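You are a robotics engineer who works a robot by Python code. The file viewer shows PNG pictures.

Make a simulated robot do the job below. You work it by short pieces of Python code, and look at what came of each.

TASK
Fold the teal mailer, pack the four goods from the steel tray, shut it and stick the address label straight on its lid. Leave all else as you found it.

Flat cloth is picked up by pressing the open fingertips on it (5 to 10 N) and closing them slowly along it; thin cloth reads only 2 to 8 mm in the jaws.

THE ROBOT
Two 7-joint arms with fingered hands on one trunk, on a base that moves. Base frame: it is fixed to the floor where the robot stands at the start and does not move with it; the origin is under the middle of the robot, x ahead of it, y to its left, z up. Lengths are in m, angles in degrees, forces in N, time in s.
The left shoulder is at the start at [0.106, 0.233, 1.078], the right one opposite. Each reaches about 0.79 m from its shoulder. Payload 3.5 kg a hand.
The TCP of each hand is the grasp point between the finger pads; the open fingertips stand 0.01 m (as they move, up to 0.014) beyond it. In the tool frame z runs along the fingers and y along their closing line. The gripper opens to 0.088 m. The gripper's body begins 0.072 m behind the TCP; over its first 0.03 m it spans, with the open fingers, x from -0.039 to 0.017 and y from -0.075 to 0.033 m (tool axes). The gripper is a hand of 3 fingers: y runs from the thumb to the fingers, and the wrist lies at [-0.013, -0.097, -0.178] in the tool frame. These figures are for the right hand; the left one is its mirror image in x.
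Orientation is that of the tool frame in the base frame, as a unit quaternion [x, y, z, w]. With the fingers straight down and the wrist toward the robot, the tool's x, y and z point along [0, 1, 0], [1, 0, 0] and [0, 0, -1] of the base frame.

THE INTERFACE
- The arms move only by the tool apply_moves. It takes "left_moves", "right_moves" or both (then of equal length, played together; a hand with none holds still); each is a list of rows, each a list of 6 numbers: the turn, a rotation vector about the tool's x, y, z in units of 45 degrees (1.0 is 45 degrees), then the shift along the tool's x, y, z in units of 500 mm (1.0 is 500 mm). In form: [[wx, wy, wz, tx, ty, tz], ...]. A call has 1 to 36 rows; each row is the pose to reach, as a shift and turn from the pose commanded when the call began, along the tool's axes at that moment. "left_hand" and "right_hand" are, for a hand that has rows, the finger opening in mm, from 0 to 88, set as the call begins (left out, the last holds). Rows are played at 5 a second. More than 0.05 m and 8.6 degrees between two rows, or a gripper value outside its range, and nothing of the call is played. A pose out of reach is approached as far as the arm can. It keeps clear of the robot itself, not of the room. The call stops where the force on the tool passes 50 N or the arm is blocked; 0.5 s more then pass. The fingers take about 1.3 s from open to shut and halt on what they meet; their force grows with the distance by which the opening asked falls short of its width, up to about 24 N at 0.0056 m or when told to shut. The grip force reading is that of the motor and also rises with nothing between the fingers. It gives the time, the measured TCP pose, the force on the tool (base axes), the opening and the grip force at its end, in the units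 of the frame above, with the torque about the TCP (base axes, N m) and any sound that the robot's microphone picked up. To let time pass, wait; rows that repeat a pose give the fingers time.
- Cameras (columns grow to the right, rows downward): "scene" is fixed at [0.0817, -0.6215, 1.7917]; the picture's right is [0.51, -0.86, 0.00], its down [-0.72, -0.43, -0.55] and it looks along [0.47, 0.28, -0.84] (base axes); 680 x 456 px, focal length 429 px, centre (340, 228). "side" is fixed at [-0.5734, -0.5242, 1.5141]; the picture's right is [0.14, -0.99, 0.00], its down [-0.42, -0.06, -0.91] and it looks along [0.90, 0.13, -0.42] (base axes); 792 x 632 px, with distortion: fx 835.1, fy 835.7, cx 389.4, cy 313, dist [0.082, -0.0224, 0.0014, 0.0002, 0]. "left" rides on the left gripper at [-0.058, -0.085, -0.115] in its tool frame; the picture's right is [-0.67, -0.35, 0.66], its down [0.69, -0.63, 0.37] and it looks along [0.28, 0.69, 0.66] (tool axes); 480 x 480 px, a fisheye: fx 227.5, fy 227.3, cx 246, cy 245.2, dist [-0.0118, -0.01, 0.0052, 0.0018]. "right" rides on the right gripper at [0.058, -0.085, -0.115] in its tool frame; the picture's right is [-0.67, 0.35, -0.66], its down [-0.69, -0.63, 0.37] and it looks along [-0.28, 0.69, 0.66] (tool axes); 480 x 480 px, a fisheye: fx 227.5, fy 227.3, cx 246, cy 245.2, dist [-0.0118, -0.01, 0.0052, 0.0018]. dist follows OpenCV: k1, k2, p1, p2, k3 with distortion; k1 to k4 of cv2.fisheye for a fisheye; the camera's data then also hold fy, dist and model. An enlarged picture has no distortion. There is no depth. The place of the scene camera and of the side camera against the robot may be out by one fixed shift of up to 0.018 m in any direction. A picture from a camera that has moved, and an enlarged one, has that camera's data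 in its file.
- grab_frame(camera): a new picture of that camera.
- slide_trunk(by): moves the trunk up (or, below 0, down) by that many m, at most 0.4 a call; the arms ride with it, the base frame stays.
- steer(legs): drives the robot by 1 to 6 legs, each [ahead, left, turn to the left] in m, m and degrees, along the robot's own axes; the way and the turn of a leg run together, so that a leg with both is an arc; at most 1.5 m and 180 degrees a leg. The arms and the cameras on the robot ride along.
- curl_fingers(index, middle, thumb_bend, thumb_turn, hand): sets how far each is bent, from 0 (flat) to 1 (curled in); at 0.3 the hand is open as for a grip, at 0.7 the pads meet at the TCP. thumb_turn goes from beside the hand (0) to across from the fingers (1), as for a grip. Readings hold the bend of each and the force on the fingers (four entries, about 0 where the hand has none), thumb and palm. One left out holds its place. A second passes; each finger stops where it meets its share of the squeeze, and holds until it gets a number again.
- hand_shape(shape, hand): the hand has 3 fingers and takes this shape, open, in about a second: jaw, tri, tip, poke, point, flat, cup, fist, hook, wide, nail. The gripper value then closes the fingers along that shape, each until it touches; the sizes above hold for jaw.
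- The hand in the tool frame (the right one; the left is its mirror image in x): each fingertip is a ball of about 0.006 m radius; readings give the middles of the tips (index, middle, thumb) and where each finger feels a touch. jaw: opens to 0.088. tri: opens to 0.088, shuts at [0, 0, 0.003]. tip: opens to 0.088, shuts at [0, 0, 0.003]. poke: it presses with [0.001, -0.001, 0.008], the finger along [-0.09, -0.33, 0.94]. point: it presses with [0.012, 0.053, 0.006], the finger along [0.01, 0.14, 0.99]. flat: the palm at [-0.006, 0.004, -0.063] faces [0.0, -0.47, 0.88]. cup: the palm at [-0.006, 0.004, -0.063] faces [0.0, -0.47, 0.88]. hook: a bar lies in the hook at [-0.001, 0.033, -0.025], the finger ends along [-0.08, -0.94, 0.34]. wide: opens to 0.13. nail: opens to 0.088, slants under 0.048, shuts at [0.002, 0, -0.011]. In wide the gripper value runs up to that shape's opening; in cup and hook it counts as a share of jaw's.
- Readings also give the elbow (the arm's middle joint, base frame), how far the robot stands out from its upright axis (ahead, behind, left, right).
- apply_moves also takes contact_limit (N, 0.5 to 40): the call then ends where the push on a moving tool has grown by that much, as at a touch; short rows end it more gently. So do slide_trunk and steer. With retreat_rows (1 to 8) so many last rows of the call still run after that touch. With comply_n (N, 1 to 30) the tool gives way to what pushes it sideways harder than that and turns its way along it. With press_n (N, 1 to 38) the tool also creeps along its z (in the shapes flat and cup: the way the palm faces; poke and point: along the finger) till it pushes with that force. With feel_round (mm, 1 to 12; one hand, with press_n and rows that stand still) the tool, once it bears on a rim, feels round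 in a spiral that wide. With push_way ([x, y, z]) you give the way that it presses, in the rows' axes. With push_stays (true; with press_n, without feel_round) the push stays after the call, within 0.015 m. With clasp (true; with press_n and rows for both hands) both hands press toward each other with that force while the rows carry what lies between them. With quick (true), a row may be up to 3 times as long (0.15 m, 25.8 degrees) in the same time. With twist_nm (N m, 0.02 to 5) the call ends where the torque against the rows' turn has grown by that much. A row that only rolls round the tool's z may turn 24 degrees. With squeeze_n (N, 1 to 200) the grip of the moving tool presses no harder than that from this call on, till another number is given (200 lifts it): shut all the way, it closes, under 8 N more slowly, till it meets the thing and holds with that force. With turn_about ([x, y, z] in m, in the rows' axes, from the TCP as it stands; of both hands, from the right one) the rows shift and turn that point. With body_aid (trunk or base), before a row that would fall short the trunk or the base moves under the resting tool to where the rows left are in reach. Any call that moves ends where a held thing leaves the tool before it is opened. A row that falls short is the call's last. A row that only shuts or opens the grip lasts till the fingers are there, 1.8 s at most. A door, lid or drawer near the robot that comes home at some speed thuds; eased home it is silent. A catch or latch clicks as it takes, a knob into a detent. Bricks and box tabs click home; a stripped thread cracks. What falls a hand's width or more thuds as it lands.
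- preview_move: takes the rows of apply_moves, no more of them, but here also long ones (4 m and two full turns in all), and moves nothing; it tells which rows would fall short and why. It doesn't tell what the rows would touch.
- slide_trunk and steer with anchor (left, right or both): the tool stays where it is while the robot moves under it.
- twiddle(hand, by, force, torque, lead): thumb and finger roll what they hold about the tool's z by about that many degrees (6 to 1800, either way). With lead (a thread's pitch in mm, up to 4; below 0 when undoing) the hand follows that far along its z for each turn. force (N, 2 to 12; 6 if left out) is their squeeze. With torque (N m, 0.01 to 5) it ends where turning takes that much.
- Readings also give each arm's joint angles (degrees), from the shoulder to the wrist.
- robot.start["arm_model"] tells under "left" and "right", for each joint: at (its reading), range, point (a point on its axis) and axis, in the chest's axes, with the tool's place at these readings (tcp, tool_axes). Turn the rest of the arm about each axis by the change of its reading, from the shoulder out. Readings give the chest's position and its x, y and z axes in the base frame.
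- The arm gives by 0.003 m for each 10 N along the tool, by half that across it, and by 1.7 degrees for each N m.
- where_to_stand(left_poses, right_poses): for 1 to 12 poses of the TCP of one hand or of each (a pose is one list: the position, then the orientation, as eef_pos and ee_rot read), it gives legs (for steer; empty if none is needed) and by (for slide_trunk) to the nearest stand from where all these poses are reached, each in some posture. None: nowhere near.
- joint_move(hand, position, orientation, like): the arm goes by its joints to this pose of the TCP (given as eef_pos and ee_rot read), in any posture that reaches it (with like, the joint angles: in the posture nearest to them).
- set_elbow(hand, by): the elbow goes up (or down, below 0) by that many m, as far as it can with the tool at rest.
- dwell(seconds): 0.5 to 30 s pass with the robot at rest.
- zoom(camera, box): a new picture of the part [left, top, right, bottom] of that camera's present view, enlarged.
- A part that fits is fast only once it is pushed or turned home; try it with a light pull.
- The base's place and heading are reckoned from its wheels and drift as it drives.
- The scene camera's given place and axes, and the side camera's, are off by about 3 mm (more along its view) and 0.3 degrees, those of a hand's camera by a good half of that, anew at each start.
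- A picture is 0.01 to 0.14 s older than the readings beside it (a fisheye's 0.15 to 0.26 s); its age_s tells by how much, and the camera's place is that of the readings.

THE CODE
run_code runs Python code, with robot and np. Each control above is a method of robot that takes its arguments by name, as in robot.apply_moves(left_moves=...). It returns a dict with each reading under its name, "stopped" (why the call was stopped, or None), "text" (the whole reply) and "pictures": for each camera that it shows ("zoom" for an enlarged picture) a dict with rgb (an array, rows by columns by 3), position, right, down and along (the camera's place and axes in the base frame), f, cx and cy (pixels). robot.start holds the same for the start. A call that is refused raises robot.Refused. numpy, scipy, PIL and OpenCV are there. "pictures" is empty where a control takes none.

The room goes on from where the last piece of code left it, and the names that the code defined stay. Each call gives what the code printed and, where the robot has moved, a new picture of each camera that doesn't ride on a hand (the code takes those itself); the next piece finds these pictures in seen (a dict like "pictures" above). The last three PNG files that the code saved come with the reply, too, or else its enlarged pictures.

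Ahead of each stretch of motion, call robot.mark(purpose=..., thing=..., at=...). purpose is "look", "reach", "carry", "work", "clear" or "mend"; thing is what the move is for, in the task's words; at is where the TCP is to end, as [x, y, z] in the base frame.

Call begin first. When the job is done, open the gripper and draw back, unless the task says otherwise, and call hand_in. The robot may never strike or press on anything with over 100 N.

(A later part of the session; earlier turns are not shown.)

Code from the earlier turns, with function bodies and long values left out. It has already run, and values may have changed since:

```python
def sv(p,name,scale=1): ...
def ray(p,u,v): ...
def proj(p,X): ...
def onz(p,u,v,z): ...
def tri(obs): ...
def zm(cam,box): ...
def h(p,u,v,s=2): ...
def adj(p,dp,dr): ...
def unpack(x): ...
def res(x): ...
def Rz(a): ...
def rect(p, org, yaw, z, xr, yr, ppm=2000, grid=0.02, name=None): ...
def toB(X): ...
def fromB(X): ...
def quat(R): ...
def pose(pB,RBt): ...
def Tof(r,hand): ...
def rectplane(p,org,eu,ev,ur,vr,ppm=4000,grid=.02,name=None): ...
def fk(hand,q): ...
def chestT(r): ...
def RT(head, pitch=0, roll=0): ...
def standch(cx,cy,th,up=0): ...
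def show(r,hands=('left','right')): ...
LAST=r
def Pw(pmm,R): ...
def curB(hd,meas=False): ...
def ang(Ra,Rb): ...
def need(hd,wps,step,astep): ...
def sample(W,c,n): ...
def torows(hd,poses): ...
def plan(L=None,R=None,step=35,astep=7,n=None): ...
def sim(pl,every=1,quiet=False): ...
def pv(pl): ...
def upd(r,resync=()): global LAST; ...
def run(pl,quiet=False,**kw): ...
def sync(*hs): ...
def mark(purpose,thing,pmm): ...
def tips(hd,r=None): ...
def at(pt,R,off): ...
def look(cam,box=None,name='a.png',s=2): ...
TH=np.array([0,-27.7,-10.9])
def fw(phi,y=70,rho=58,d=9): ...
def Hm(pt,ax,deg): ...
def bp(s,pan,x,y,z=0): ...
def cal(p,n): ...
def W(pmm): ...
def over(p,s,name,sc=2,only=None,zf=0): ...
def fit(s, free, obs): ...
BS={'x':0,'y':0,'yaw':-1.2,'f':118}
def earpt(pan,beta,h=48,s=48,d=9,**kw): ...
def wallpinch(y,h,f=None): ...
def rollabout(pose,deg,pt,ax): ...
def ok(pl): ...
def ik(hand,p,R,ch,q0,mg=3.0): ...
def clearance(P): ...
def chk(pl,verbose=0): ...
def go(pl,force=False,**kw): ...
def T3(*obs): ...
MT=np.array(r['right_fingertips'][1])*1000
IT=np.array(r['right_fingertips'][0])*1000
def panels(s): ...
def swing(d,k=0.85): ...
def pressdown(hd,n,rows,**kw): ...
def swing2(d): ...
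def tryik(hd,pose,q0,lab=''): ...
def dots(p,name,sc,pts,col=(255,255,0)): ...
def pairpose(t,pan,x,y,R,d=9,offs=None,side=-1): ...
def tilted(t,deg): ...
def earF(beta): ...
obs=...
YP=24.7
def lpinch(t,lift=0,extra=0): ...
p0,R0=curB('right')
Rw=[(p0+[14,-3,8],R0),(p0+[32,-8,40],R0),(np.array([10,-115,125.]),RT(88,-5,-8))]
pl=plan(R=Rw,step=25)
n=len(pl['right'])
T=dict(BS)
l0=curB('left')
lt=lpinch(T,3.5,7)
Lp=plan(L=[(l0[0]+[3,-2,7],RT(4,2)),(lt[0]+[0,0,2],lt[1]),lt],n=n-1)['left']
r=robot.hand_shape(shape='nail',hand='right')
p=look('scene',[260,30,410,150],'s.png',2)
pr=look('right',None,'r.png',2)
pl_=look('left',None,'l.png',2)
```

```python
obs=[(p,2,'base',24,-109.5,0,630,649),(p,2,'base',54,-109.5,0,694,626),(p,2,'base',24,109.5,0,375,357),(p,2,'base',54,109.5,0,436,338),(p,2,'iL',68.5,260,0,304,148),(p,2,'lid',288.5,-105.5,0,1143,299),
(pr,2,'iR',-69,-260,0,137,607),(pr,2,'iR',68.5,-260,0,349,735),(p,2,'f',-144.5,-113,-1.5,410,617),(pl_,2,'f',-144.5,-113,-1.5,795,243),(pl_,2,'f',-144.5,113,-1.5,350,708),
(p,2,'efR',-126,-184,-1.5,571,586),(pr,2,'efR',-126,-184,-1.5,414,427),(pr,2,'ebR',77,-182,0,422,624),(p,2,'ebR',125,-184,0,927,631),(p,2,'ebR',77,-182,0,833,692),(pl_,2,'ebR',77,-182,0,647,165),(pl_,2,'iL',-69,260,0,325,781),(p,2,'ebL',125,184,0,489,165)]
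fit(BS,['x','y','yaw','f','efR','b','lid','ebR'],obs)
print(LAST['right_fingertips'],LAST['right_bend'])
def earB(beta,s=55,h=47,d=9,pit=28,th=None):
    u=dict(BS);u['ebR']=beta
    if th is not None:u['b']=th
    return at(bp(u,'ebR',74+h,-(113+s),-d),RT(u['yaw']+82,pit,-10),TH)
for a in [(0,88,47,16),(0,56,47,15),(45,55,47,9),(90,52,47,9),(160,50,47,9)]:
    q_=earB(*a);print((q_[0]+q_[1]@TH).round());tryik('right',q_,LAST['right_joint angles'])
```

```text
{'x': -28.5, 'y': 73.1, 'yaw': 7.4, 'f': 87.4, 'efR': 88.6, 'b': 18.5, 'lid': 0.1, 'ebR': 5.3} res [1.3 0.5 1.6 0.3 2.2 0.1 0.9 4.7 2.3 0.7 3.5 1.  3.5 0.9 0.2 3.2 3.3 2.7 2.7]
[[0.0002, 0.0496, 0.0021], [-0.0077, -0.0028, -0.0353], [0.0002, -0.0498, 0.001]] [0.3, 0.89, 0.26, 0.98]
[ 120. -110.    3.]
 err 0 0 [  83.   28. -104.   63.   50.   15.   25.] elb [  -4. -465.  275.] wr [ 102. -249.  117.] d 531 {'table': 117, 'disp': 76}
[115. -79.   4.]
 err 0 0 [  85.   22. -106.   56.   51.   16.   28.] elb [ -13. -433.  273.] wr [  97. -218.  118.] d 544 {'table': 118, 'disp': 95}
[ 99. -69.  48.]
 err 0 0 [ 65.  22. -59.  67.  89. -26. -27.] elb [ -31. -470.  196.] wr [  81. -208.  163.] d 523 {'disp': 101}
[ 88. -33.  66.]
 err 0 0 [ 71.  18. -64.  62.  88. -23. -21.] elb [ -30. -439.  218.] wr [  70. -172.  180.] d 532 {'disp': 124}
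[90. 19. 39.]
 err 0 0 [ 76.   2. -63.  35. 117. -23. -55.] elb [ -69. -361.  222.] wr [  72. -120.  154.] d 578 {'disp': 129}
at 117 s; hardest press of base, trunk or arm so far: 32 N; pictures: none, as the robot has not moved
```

```python
def earB(beta,s=55,h=47,d=9,pit=18,th=None,roll=-8):
    u=dict(BS);u['ebR']=beta
    if th is not None:u['b']=th
    return at(bp(u,'ebR',74+h,-(113+s),-d),RT(u['yaw']+80,pit,roll),TH)
Rh=earB(0)[1]
P0=bp(BS,'ebR',74+47,-(113+86),0);P0[2]=9
pre=at(P0,Rh,TH)
pl=plan(R=[(pre[0]+[-10,-8,55],Rh),pre],step=28)
print(P0.round(1))
mark('reach','teal mailer: back right ear',pre[0])
chk(pl,2)
r=go(pl,right_hand=44)
print(r['right_fingertips'],tips('right').round(1))
p=look('scene',[300,50,420,150],'s.png',2);over(p,BS,'s.png',2)
pr=look('right',None,'r.png',2);over(pr,BS,'r.png',2)
pl_=look('left',[240,10,400,130],'l.png',2);over(pl_,BS,'l.png',2);dots(pl_,'l.png',2,tips('right'))
```

```text
[ 111.7 -108.9    9. ]
   0 [  30. -109.  107.] [ 82.  33. -69.  91.  87. -66.  24.] [   2. -488.  289.]
   2 [ 71. -97.  83.] [ 74.  32. -65.  84.  82. -51.  10.] [  -5. -502.  251.]
   4 [106. -86.  55.] [ 68.  29. -61.  74.  85. -38. -10.] [ -17. -500.  217.]
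   6 [115. -79.   7.] [ 65.  23. -61.  64.  90. -34. -23.] [ -31. -479.  193.]
right n 7 err 0.0 margin 46 (2, 6) maxstep 10 end q [ 65.  23. -61.  64.  90. -34. -23.] elb [ -31. -479.  193.] {'disp': 86, 'card': 114}
right n 7 err 0.0 margin 46 (2, 6) maxstep 10 end q [ 65.  23. -61.  64.  90. -34. -23.] elb [ -31. -479.  193.] {'disp': 86, 'card': 114}
  ! right off by 4.1 mm 0.2 deg
t 119.5 stopped: None
  right B mm [114.2 -75.8   5.2] F [-0.8  0.2  0.8] w 43.5 g 0.0 elb [ -28. -479.  192.] q [ 65.  23. -60.  64.  88. -34. -22.]
   right joints allow a turn about the tool's z of: [0.0, -40.0] | hardest press of base, trunk or arm so far: 32 N | stops so far: 1
[[-0.0005, 0.0277, -0.01], [-0.0081, -0.0029, -0.0402], [0.0006, -0.0287, -0.0115]] [[ 114.4  -52.5   23.2]
 [ 116.   -91.3   43.2]
 [ 110.6 -106.5    7.1]]
at 120 s; hardest press of base, trunk or arm so far: 32 N; pictures: scene, side, s.png, r.png, l.png
```

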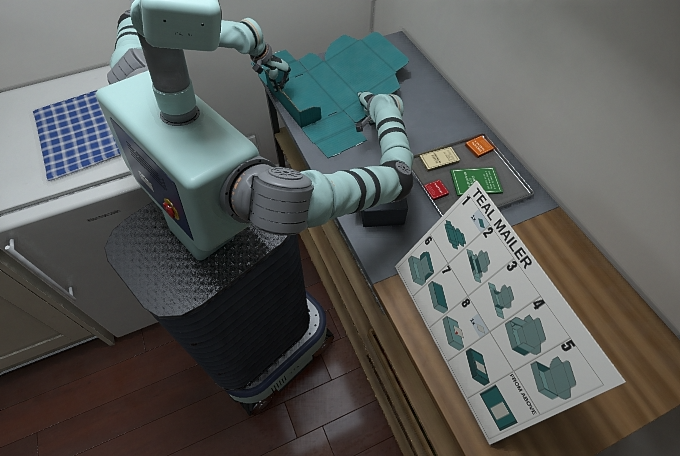

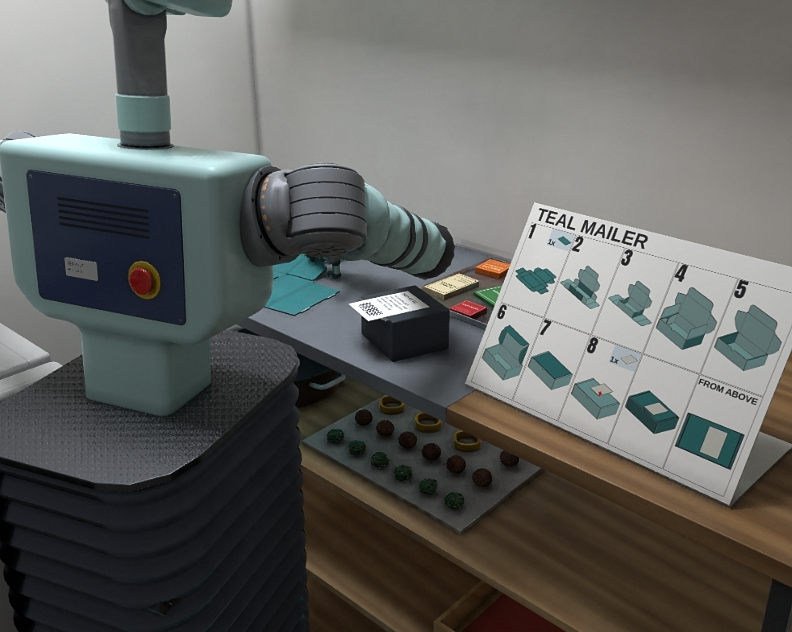

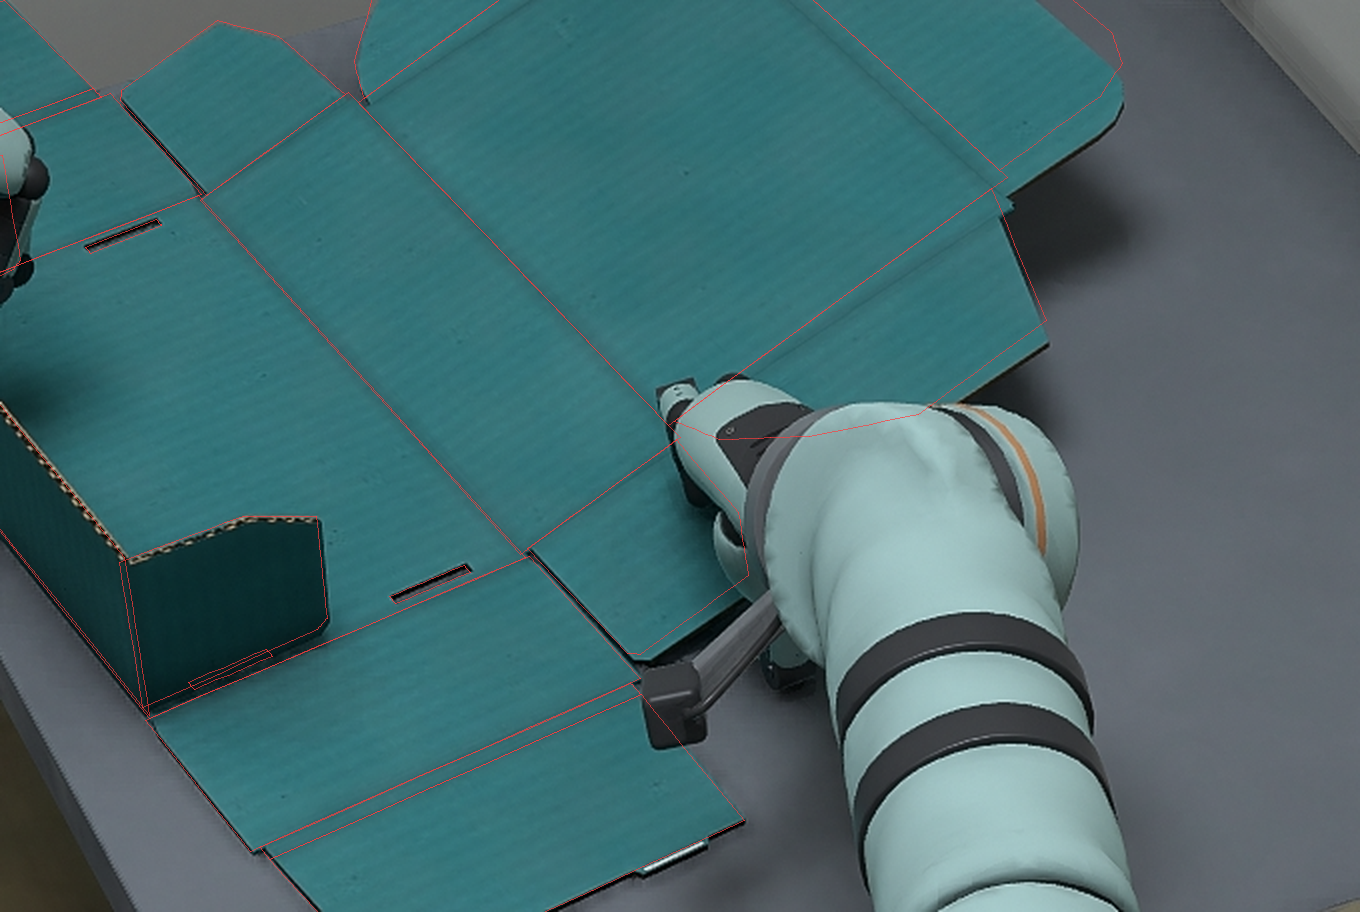

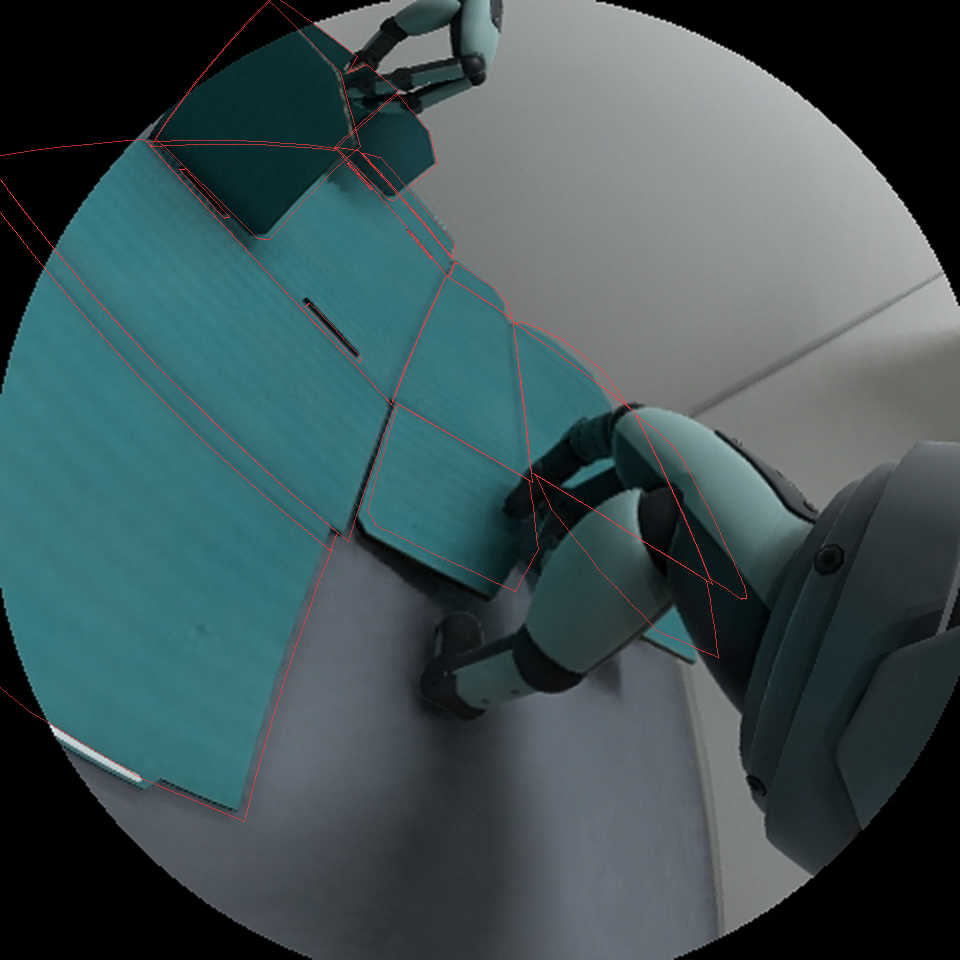

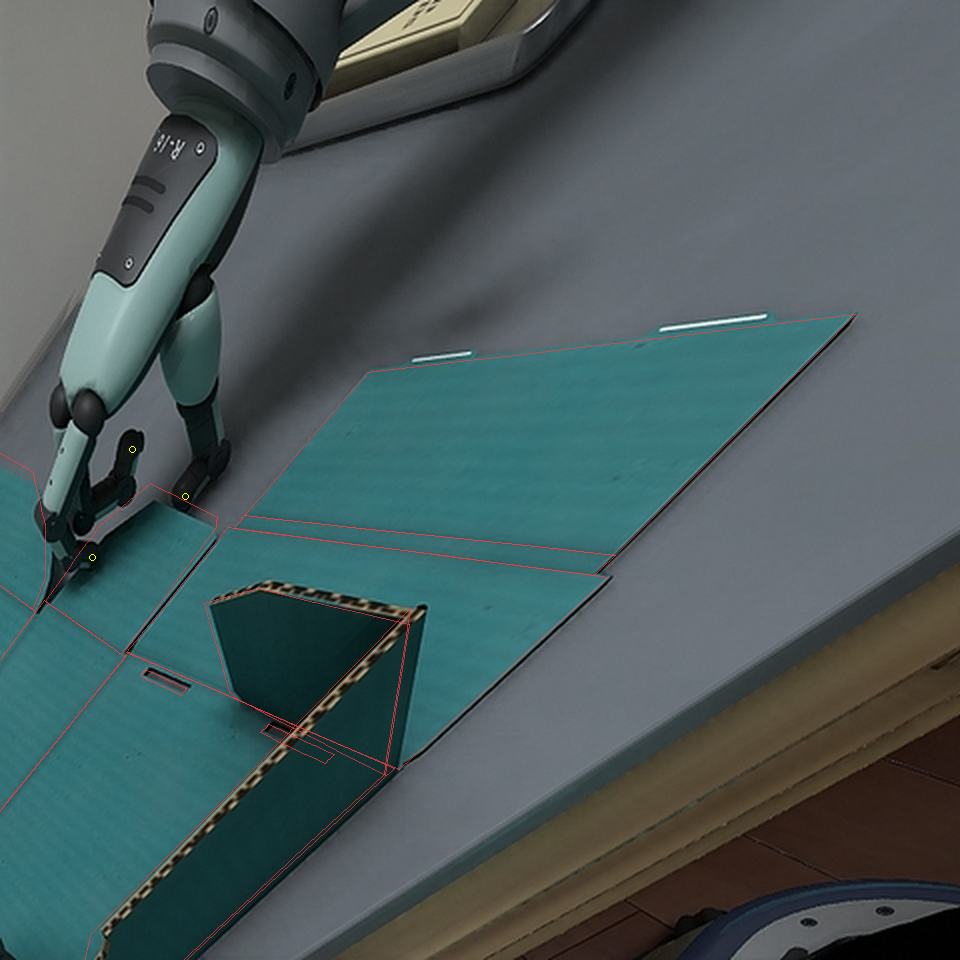

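```python
sync('right')
print('corner top',T3((pr,2,488,592),(pl_,2,155,501)))
print('corner low',T3((pr,2,361,523),(pl_,2,216,536)))
print('knuckle',T3((pr,2,440,688),(pl_,2,213,461)))
print('tip',T3((pr,2,461,630),(pl_,2,185,500)))
k=T3((pr,2,440,688),(pl_,2,213,461))[0];p_,R_=curB('right');print(R_.T@(k-p_))
t=dict(BS)
fit(t,['b','lid','ebR'],[(pr,2,'ebR',125,-184,0,488,592),(pl_,2,'ebR',125,-184,0,155,501),(pr,2,'ebR',77,-182,0,361,523),(p,2,'lid',288.5,-105.5,0,1013,205),(p,2,'ebL',125,184,0,219,21),(p,2,'dR',261,-166,0,1048,343)])
print(LAST['right_finger forces'],LAST['right_bend'])
z=look('right',[160,230,300,370],'r.png',1)
z=look('side',[270,230,370,300],'d.png',1.5)
```

```text
corner top (array([111.6, -91.9,  17.7]), [0.0007, 0.0007])
corner low (array([ 70.3, -95.6,   5.2]), [0.0, 0.0])
knuckle (array([ 109.4, -124.3,    8.2]), [0.0012, 0.0012])
tip (array([ 109.6, -104.6,    8.4]), [0.0014, 0.0014])
[  0.0648 -45.3466 -18.0483]
{'b': 15.8, 'lid': -1.2, 'ebR': 0.7} res [5.3 1.8 1.8 0.3 1.4 0.9]
[0.3, 0.0, 0.1, 0.0, 0.0, 0.1] [0.57, 0.93, 0.38, 1.0]
at 120 s; hardest press of base, trunk or arm so far: 32 N; pictures: r.png, d.png
```

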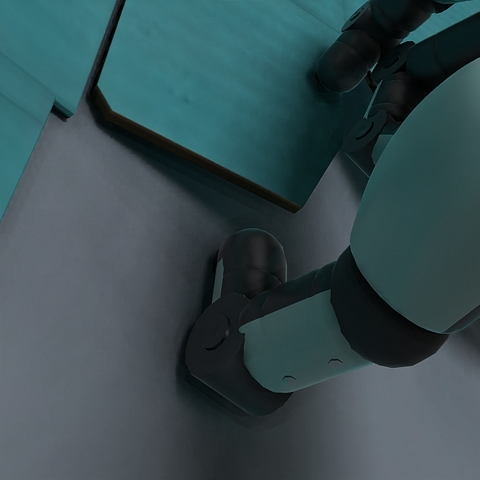

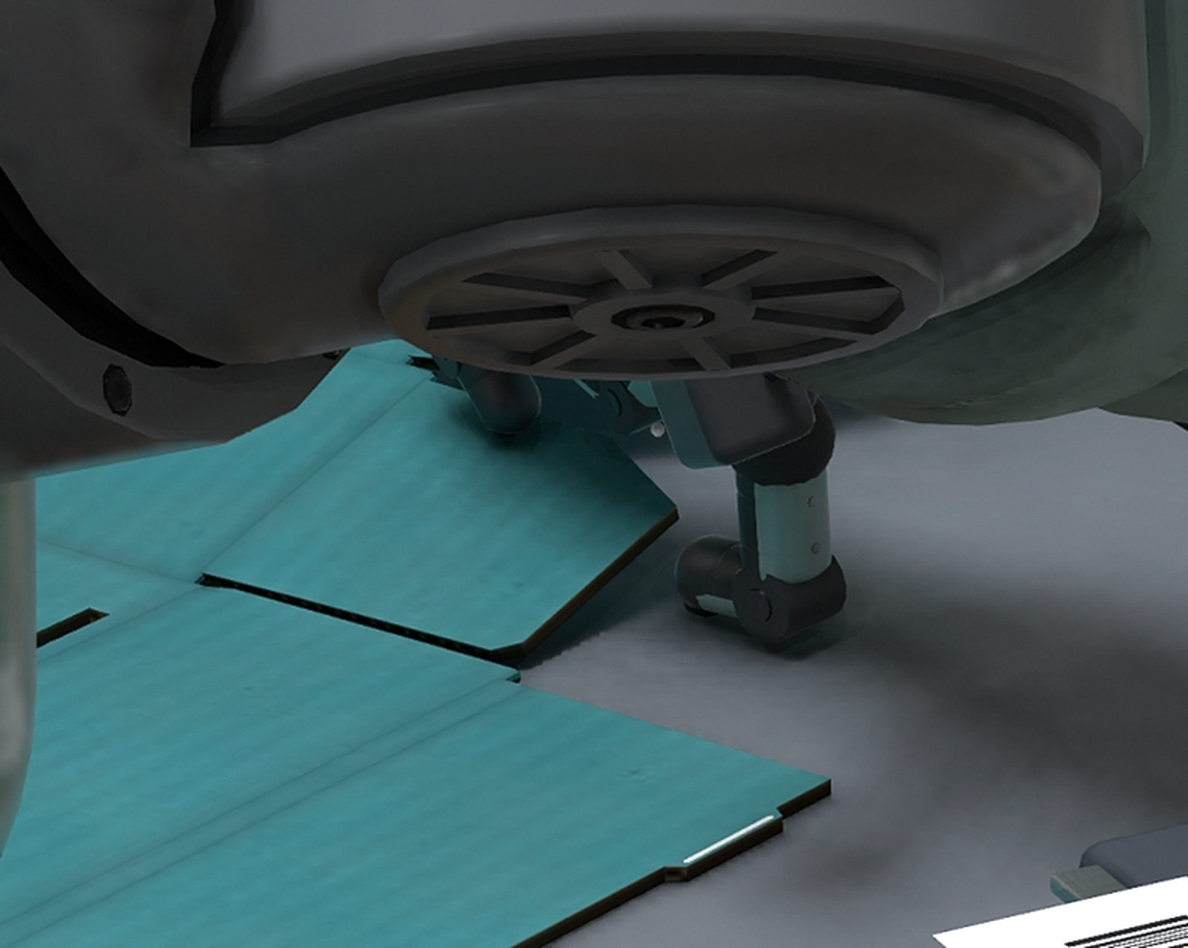

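```python
TH=np.array([0.6,-28.7,-11.5])
def earB(beta,s,h,d,th,pit=18,hd=80,roll=-8):
    u=dict(BS);u['ebR']=beta;u['b']=th
    return at(bp(u,'ebR',74+h,-(113+s),-d),RT(u['yaw']+hd,pit,roll),TH)
Rh=curB('right')[1];t0=tips('right')[2]
u=dict(BS,b=16,ebR=0.7)
P1=bp(u,'ebR',74+50,-(113+61),-10);P1[2]=t0[2]
rows=[at((t0+P1)/2+[1,0,0],Rh,TH),at(P1,Rh,TH),at(P1+[-2,0,7],Rh,TH)]
for a in [(8,60,47,9,22),(20,59,44,9,26),(35,58,42,9,27),(50,57,42,9,27),(65,56,42,9,26),(80,55,42,9,23,19,79),(95,54,42,9,20,20,78),(110,52,42,9,17,21,76),(125,50,42,9,14,22,74),(140,48,42,9,12,22,72),(153,47,42,9,10,22,70),(164,46,42,9,9,22,69)]:
    rows.append(earB(*a))
for q_ in rows: print((q_[0]+q_[1]@TH).round(1))
pl={'right':rows}
mark('work','teal mailer: fold the back right ear',rows[-1][0])
chk(pl,3)
r=go({'right':rows[:7]});show(r,('left',));print(r['right_finger forces'])
t=dict(BS,b=27,ebR=50)
pr=look('right',None,'r.png',2);over(pr,t,'r.png',2)
pl_=look('left',[220,10,420,170],'l.png',2);over(pl_,t,'l.png',2);dots(pl_,'l.png',2,tips('right'))
```

```text
[114.8 -95.    7.1]
[117.1 -83.6   7.1]
[115.1 -83.6  14.1]
[110.1 -83.8  20. ]
[100.4 -82.6  32.6]
[ 91.  -77.6  44.7]
[ 84.5 -68.9  55.2]
[ 80.1 -57.5  62.7]
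[ 79.5 -43.9  66.6]
[ 80.5 -29.5  67. ]
[ 83.  -15.5  63. ]
[86.1 -3.2 55.6]
[88.5  6.6 46. ]
[90.7 13.4 36.4]
[92.1 17.3 27.7]
   0 [118. -64.   5.] [ 66.  19. -59.  58.  92. -35. -27.] [ -36. -459.  193.]
   3 [114. -53.  18.] [ 68.  19. -60.  58.  90. -35. -23.] [ -34. -453.  200.]
   6 [ 88. -38.  53.] [ 70.  21. -61.  67.  81. -38.  -7.] [ -26. -455.  215.]
   9 [85.  1. 66.] [ 74.  14. -61.  60.  78. -36.  -4.] [ -36. -419.  222.]
   12 [96. 36. 46.] [ 76.   5. -61.  44.  72. -28.  -4.] [ -62. -373.  221.]
right n 15 err 0.0 margin 22 (2, 14) maxstep 7 end q [ 77.  -1. -61.  34.  73. -24.  -8.] elb [ -80. -349.  221.] {'disp': 89}
right n 7 err 0.0 margin 40 (2, 1) maxstep 7 end q [ 70.  21. -61.  67.  81. -38.  -7.] elb [ -26. -455.  215.] {'disp': 89}
  ! right off by 3.2 mm 0.2 deg
t 121.3 stopped: None
  right B mm [ 87.8 -38.3  56.5] F [-0.2 -0.  -0.5] w 44.3 g 0.1 elb [ -20. -457.  217.] q [ 71.  22. -62.  69.  80. -38.  -4.]
   right joints allow a turn about the tool's z of: [0.0, -50.0] | hardest press of base, trunk or arm so far: 32 N | stops so far: 1
t 121.3 stopped: None
  left B mm [-103.7   88.9   52. ] F [-0.9  0.5 16.7] w 0.4 g 23.9 elb [-437.  211.  266.] q [ 39.  75. -40. 119.  81. -76.  60.]
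   right joints allow a turn about the tool's z of: [0.0, -50.0] | hardest press of base, trunk or arm so far: 32 N | stops so far: 1
[0.1, 0.0, 0.1, 0.0, 0.9, 0.1]
at 121 s; hardest press of base, trunk or arm so far: 32 N; pictures: scene, side, r.png, l.png
```

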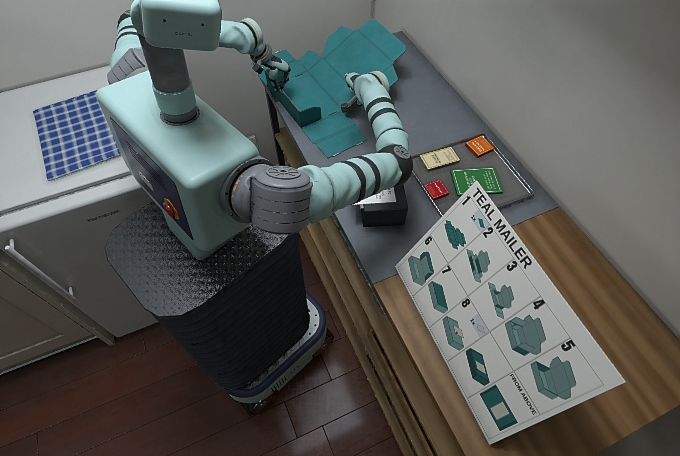

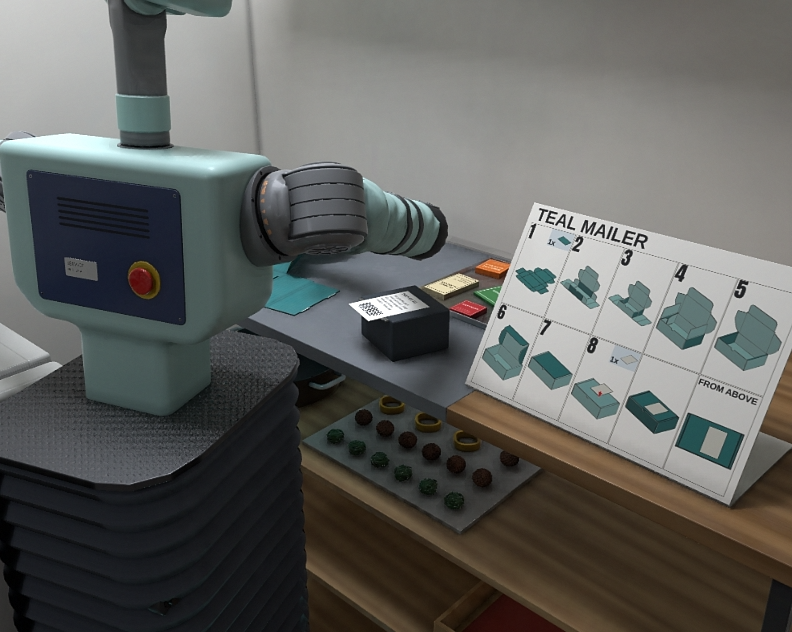

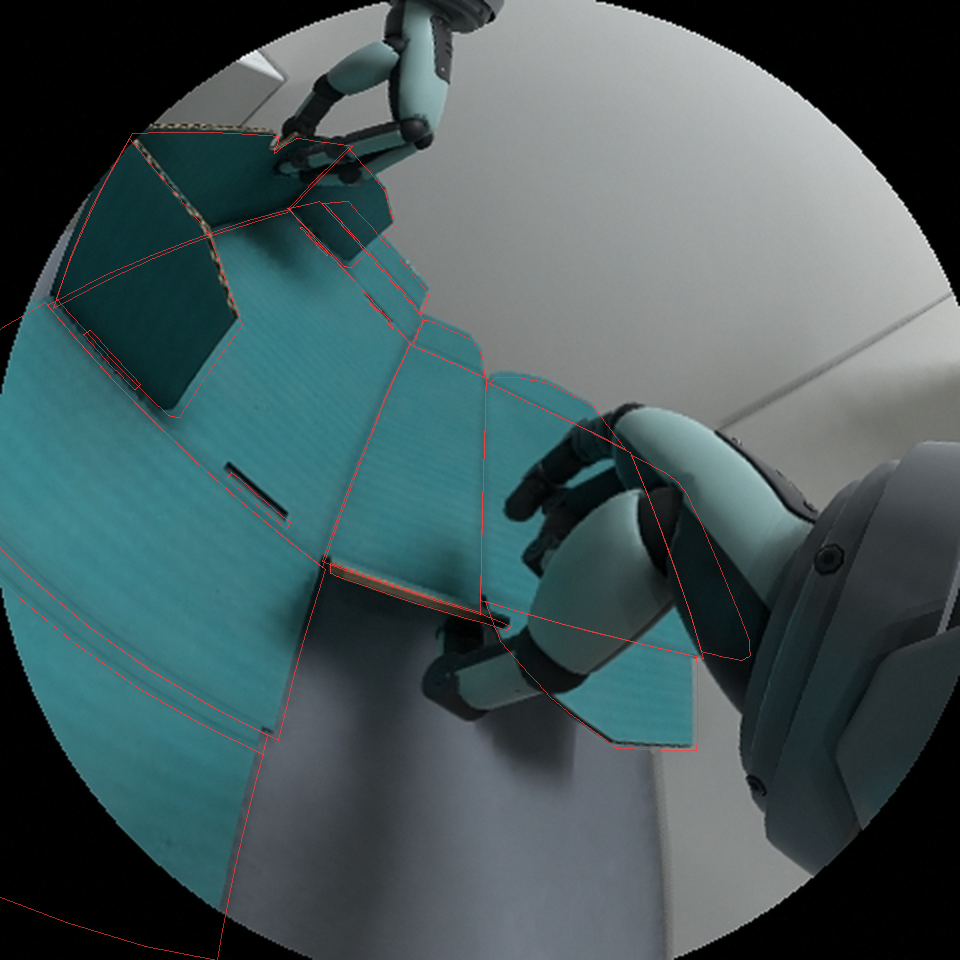

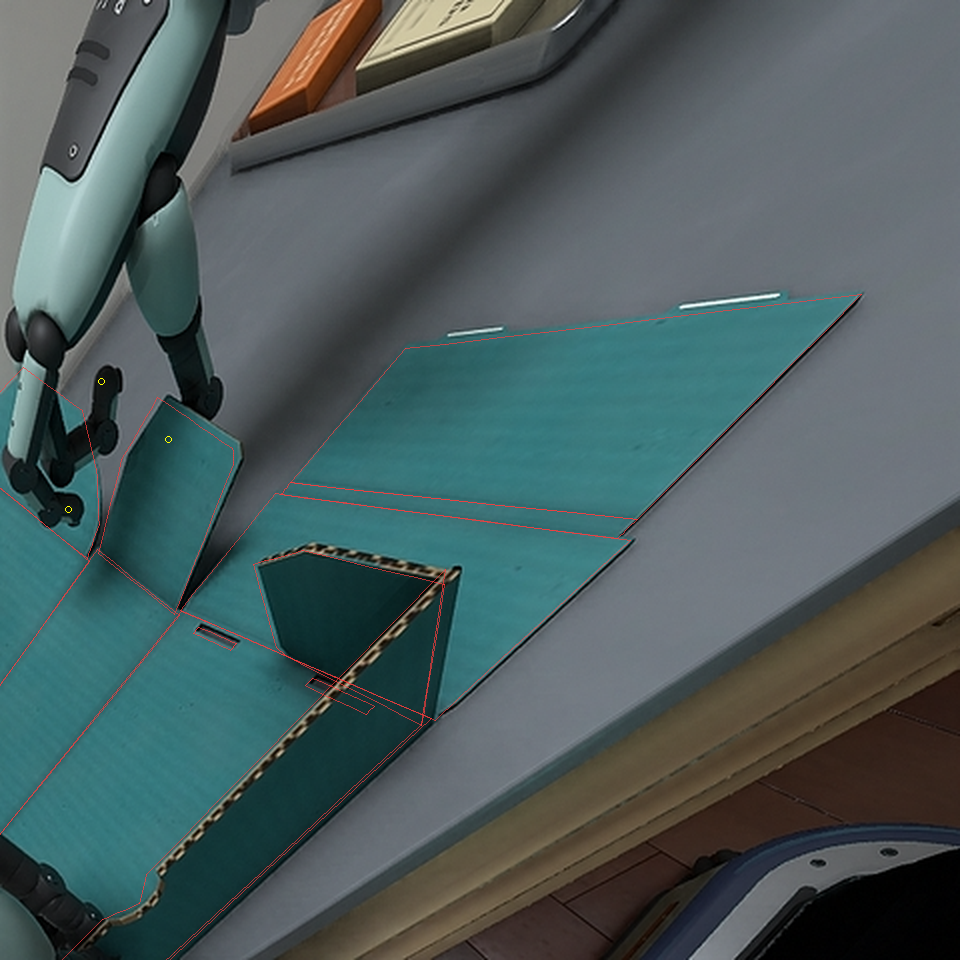

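```python
r=go({'right':rows[7:]});show(r,('left',));print(r['right_finger forces'],tips('right').round(1))
t=dict(BS,b=9,ebR=164)
pr=look('right',None,'r.png',2);over(pr,t,'r.png',2)
pl_=look('left',[180,20,380,180],'l.png',2);over(pl_,t,'l.png',2);dots(pl_,'l.png',2,tips('right'))
```

```text
right n 8 err 0.0 margin 22 (2, 7) maxstep 6 end q [ 77.  -1. -61.  34.  73. -23.  -8.] elb [ -79. -349.  221.] {}
  ! right off by 3.5 mm 0.5 deg
t 123.4 stopped: None
  right B mm [102.6  45.3  31. ] F [-0.1 -0.1  0.5] w 43.6 g 0.0 elb [ -71. -356.  218.] q [ 76.   1. -61.  38.  69. -25.  -3.]
   right joints allow a turn about the tool's z of: [0.0, 0.0] | hardest press of base, trunk or arm so far: 32 N | stops so far: 1
t 123.4 stopped: None
  left B mm [-103.7   88.9   52. ] F [-0.2  1.3 17.5] w 0.4 g 23.8 elb [-437.  211.  266.] q [ 39.  75. -41. 119.  81. -76.  60.]
   right joints allow a turn about the tool's z of: [0.0, 0.0] | hardest press of base, trunk or arm so far: 32 N | stops so far: 1
[0.0, 0.0, 0.0, 0.1, 0.6, 0.0] [[106.9  66.8  50.7]
 [101.   27.   67.8]
 [ 94.   16.6  30.8]]
at 123 s; hardest press of base, trunk or arm so far: 32 N; pictures: scene, side, r.png, l.png
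```

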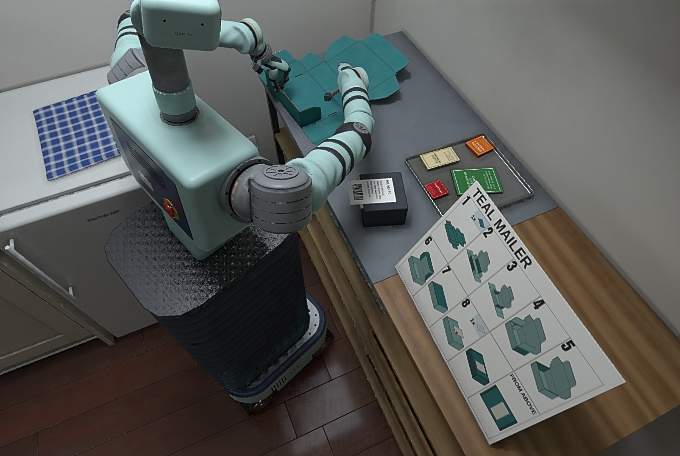

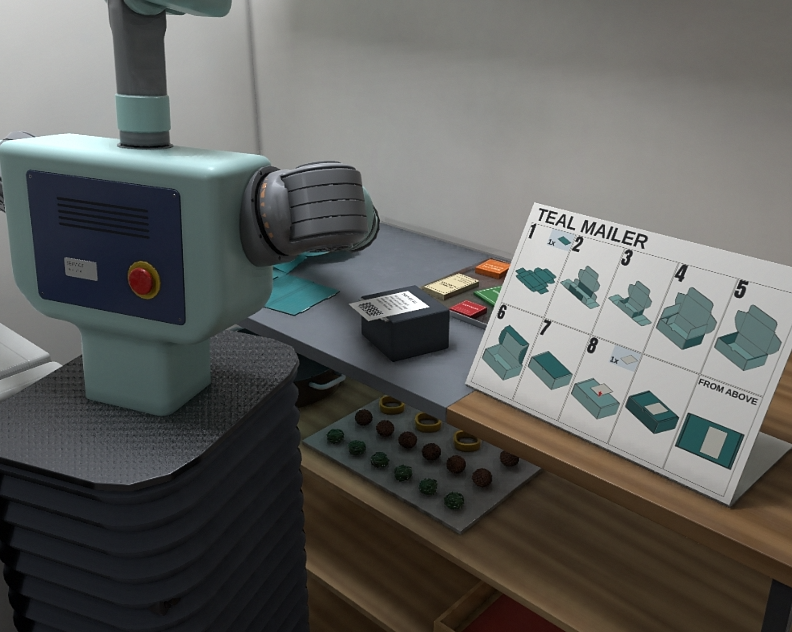

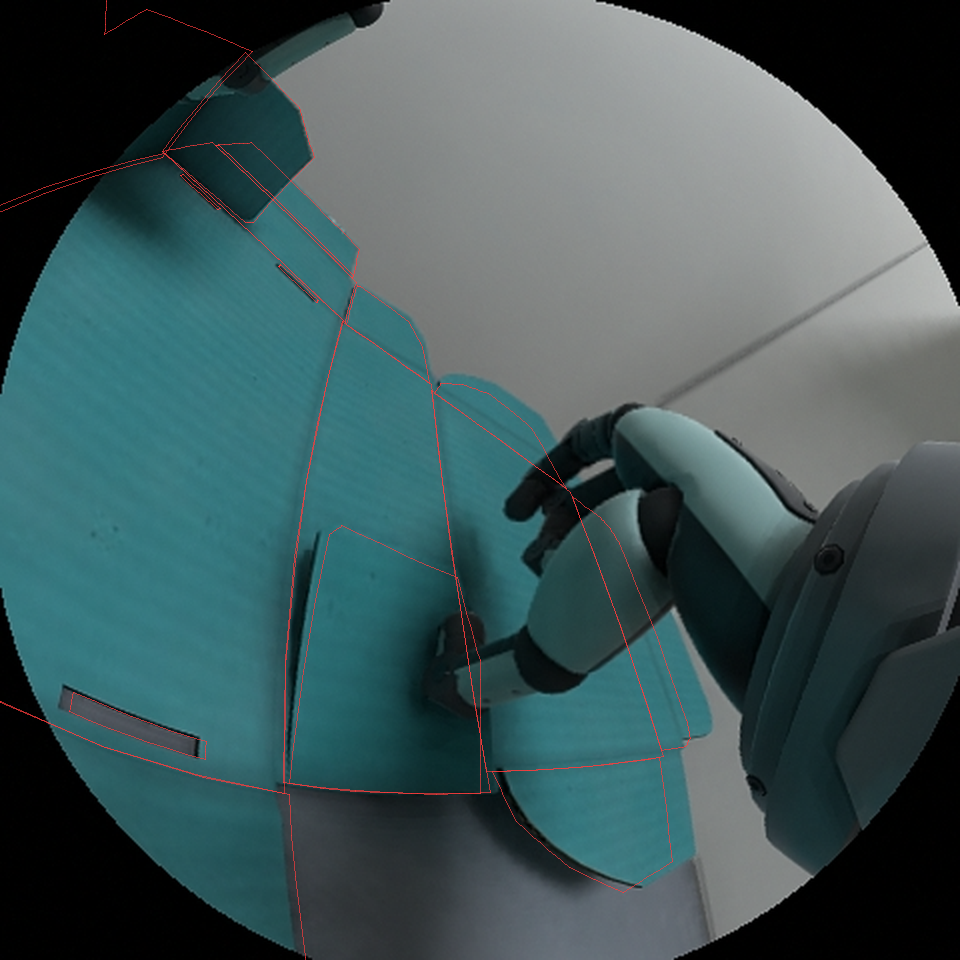

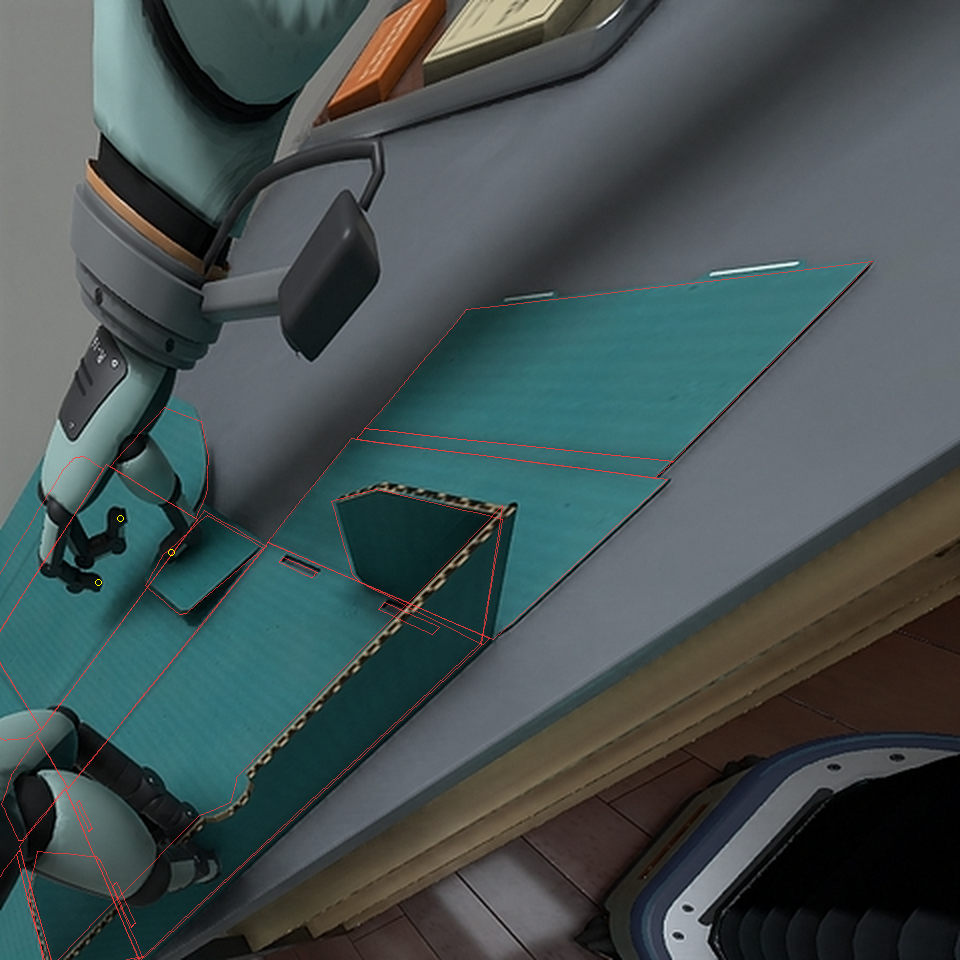

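```python
sync('right')
BS.update(b=17,lid=0,ebR=90)
TI=tilted(BS,11)
def sideR(t,phi,rho=138,d=9,xb=-39,pit=27,hd=80,roll=0):
    u=dict(t);u['oR']=phi
    return at(bp(u,'oR',xb,-(115.5+rho),-d),RT(u['yaw']+hd,pit,roll),TH)
Rs=sideR(BS,0)[1]
Pout=bp(TI,'oR',-39,-(115.5+162),0);Pout[2]=10.5
print(Pout.round(1),bp(TI,'oR',-39,-264,-3).round(1))
p0,R0=curB('right');t0=tips('right')[2]
Rw=[at(t0+[-6,-2,35],R0,TH),at(t0+[-20,-18,78],RT(80,22,-4),TH),at((20,-110,100),RT(84,22),TH),at(Pout+[6,0,50],Rs,TH),at(Pout,Rs,TH)]
pl=plan(R=Rw,step=32);n=len(pl['right'])
l0=curB('left');hb=bp(BS,'base',74,0,-1.5);hy=Rz(np.radians(BS['yaw']))@[0,1,0]
Lr=[]
for i in range(n):
    k=np.clip((i-2)/5,0,1);q_=rollabout(curB('left',True),11*k,hb,hy);Lr.append((q_[0]+(l0[0]-curB('left',True)[0])+[0,0,6*min(1,3*k)],q_[1]))
pl['left']=Lr
print(n,l0[0],curB('left',True)[0],Lr[-1][0])
chk(pl,2)
```

```text
[ -29.  -206.8   10.5] [ -31.3 -193.5   21.8]
12 [-103.6652   88.9992   52.5   ] [-103.6902   88.8601   52.    ] [-91.4398  90.5871  85.5322]
   0 [98. 44. 61.] [ 77.   4. -60.  44.  66. -30.   5.] [ -63. -367.  227.]
   2 [ 77.  21. 108.] [ 77.  13. -58.  61.  74. -39.   7.] [ -35. -407.  237.]
   4 [ 48. -33. 104.] [ 70.  24. -58.  81.  72. -43.  15.] [ -21. -471.  218.]
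   6 [ 20. -87.  97.] [ 63.  33. -57.  96.  72. -43.  17.] [ -21. -529.  205.]
   8 [  -4. -140.   77.] [ 54.  41. -56. 107.  69. -38.  14.] [ -37. -589.  185.]
   10 [ -23. -176.   44.] [ 47.  46. -57. 111.  66. -31.   7.] [ -58. -628.  169.]
right n 12 err 0.0 margin 27 (2, 0) maxstep 11 end q [ 44.  44. -59. 108.  65. -28.   3.] elb [ -66. -626.  156.] {'table': 127, 'disp': 51, 'card': 72}
   0 [-104.   89.   52.] [ 40.  74. -41. 118.  81. -77.  60.] [-435.  210.  263.]
   2 [-104.   89.   52.] [ 40.  74. -41. 118.  81. -77.  60.] [-435.  210.  263.]
   4 [-99.  90.  70.] [ 45.  74. -43. 115.  90. -83.  60.] [-418.  210.  272.]
   6 [-94.  90.  80.] [ 51.  72. -45. 112.  97. -89.  61.] [-400.  208.  278.]
   8 [-91.  91.  86.] [ 53.  71. -46. 109. 100. -92.  61.] [-390.  206.  281.]
   10 [-91.  91.  86.] [ 53.  71. -46. 109. 100. -92.  61.] [-390.  206.  281.]
left n 12 err 0.0 margin 26 (4, 0) maxstep 5 end q [ 53.  71. -46. 109. 100. -92.  61.] elb [-390.  206.  281.] {}
at 123 s; hardest press of base, trunk or arm so far: 32 N; pictures: none, as the robot has not moved
```

```python
_cl0=clearance
def clearance(P):
    out=_cl0(P)
    Q=P[:,:2]-[-36,-342];L=np.stack([Q@[0.94,-0.342],Q@[-0.342,-0.94],P[:,2]],1)
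    out['disp']=np.linalg.norm(np.maximum(0,np.maximum(np.array([-32,0,0])-L,L-np.array([108,118,76]))),axis=1).min()
    return out
Rs=sideR(BS,0,pit=22)[1]
Pout[2]=8.7
Rw=[at(t0+[-6,-2,35],R0,TH),at(t0+[-20,-18,78],RT(80,18,-4),TH),at((20,-110,100),RT(86,14),TH),at(Pout+[8,15,70],RT(87,16),TH)]
pl=plan(R=Rw,step=32);n=len(pl['right'])
Lr=[]
for i in range(n):
    k=np.clip((i-2)/5,0,1);q_=rollabout(curB('left',True),10.3*k,hb,hy);Lr.append((q_[0]+(l0[0]-curB('left',True)[0])+[0,0,6*min(1,3*k)],q_[1]))
pl['left']=Lr
mark('reach','teal mailer: right side wall',at(Pout,Rs,TH)[0])
r=go(pl)
r=robot.set_elbow(hand='right',by=0.09);upd(r,('right','left'));show(r)
TI=tilted(BS,10.3)
p=look('scene',[260,30,410,150],'s.png',2);over(p,TI,'s.png',2)
pr=look('right',None,'r.png',2);over(pr,TI,'r.png',2)
pl_=look('left',None,'l.png',2);over(pl_,TI,'l.png',2)
```

```text
right n 10 err 0.0 margin 27 (2, 0) maxstep 10 end q [ 58.  43. -58. 111.  73. -50.  21.] elb [ -27. -590.  203.] {'card': 74}
left n 10 err 0.0 margin 26 (4, 0) maxstep 4 end q [ 52.  72. -45. 110.  99. -91.  61.] elb [-393.  207.  280.] {}
  ! left off by 6.8 mm 0.5 deg
t 126.6 stopped: None
  right B mm [ -19.8 -160.1   73.8] F [ 0.   0.6 -0.1] w 44.4 g 0.1 elb [ -23. -592.  204.] q [ 58.  44. -59. 113.  70. -50.  25.]
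  left B mm [-92.   90.1  77.1] F [-0.1  0.1  0.5] w 0.4 g 24.2 elb [-396.  207.  278.] q [ 51.  72. -45. 111.  98. -90.  60.]
   left joints allow a turn about the tool's z of: [90.0, -80.0] | right joints allow a turn about the tool's z of: [110.0, -250.0] | hardest press of base, trunk or arm so far: 32 N | stops so far: 1
t 127.6 stopped: None
  left B mm [-92.1  90.2  76.9] F [-0.6  0.3  0.3] w 0.4 g 23.6 elb [-396.  207.  278.] q [ 51.  72. -45. 111.  98. -90.  60.]
  right B mm [ -19.7 -159.9   73.7] F [1.5 0.9 0.4] w 44.4 g 0.1 elb [   8. -582.  295.] q [ 77.  50. -83. 113.  59. -31.  40.]
   hardest press of base, trunk or arm so far: 32 N | stops so far: 1
at 128 s; hardest press of base, trunk or arm so far: 32 N; pictures: scene, side, s.png, r.png, l.png
```

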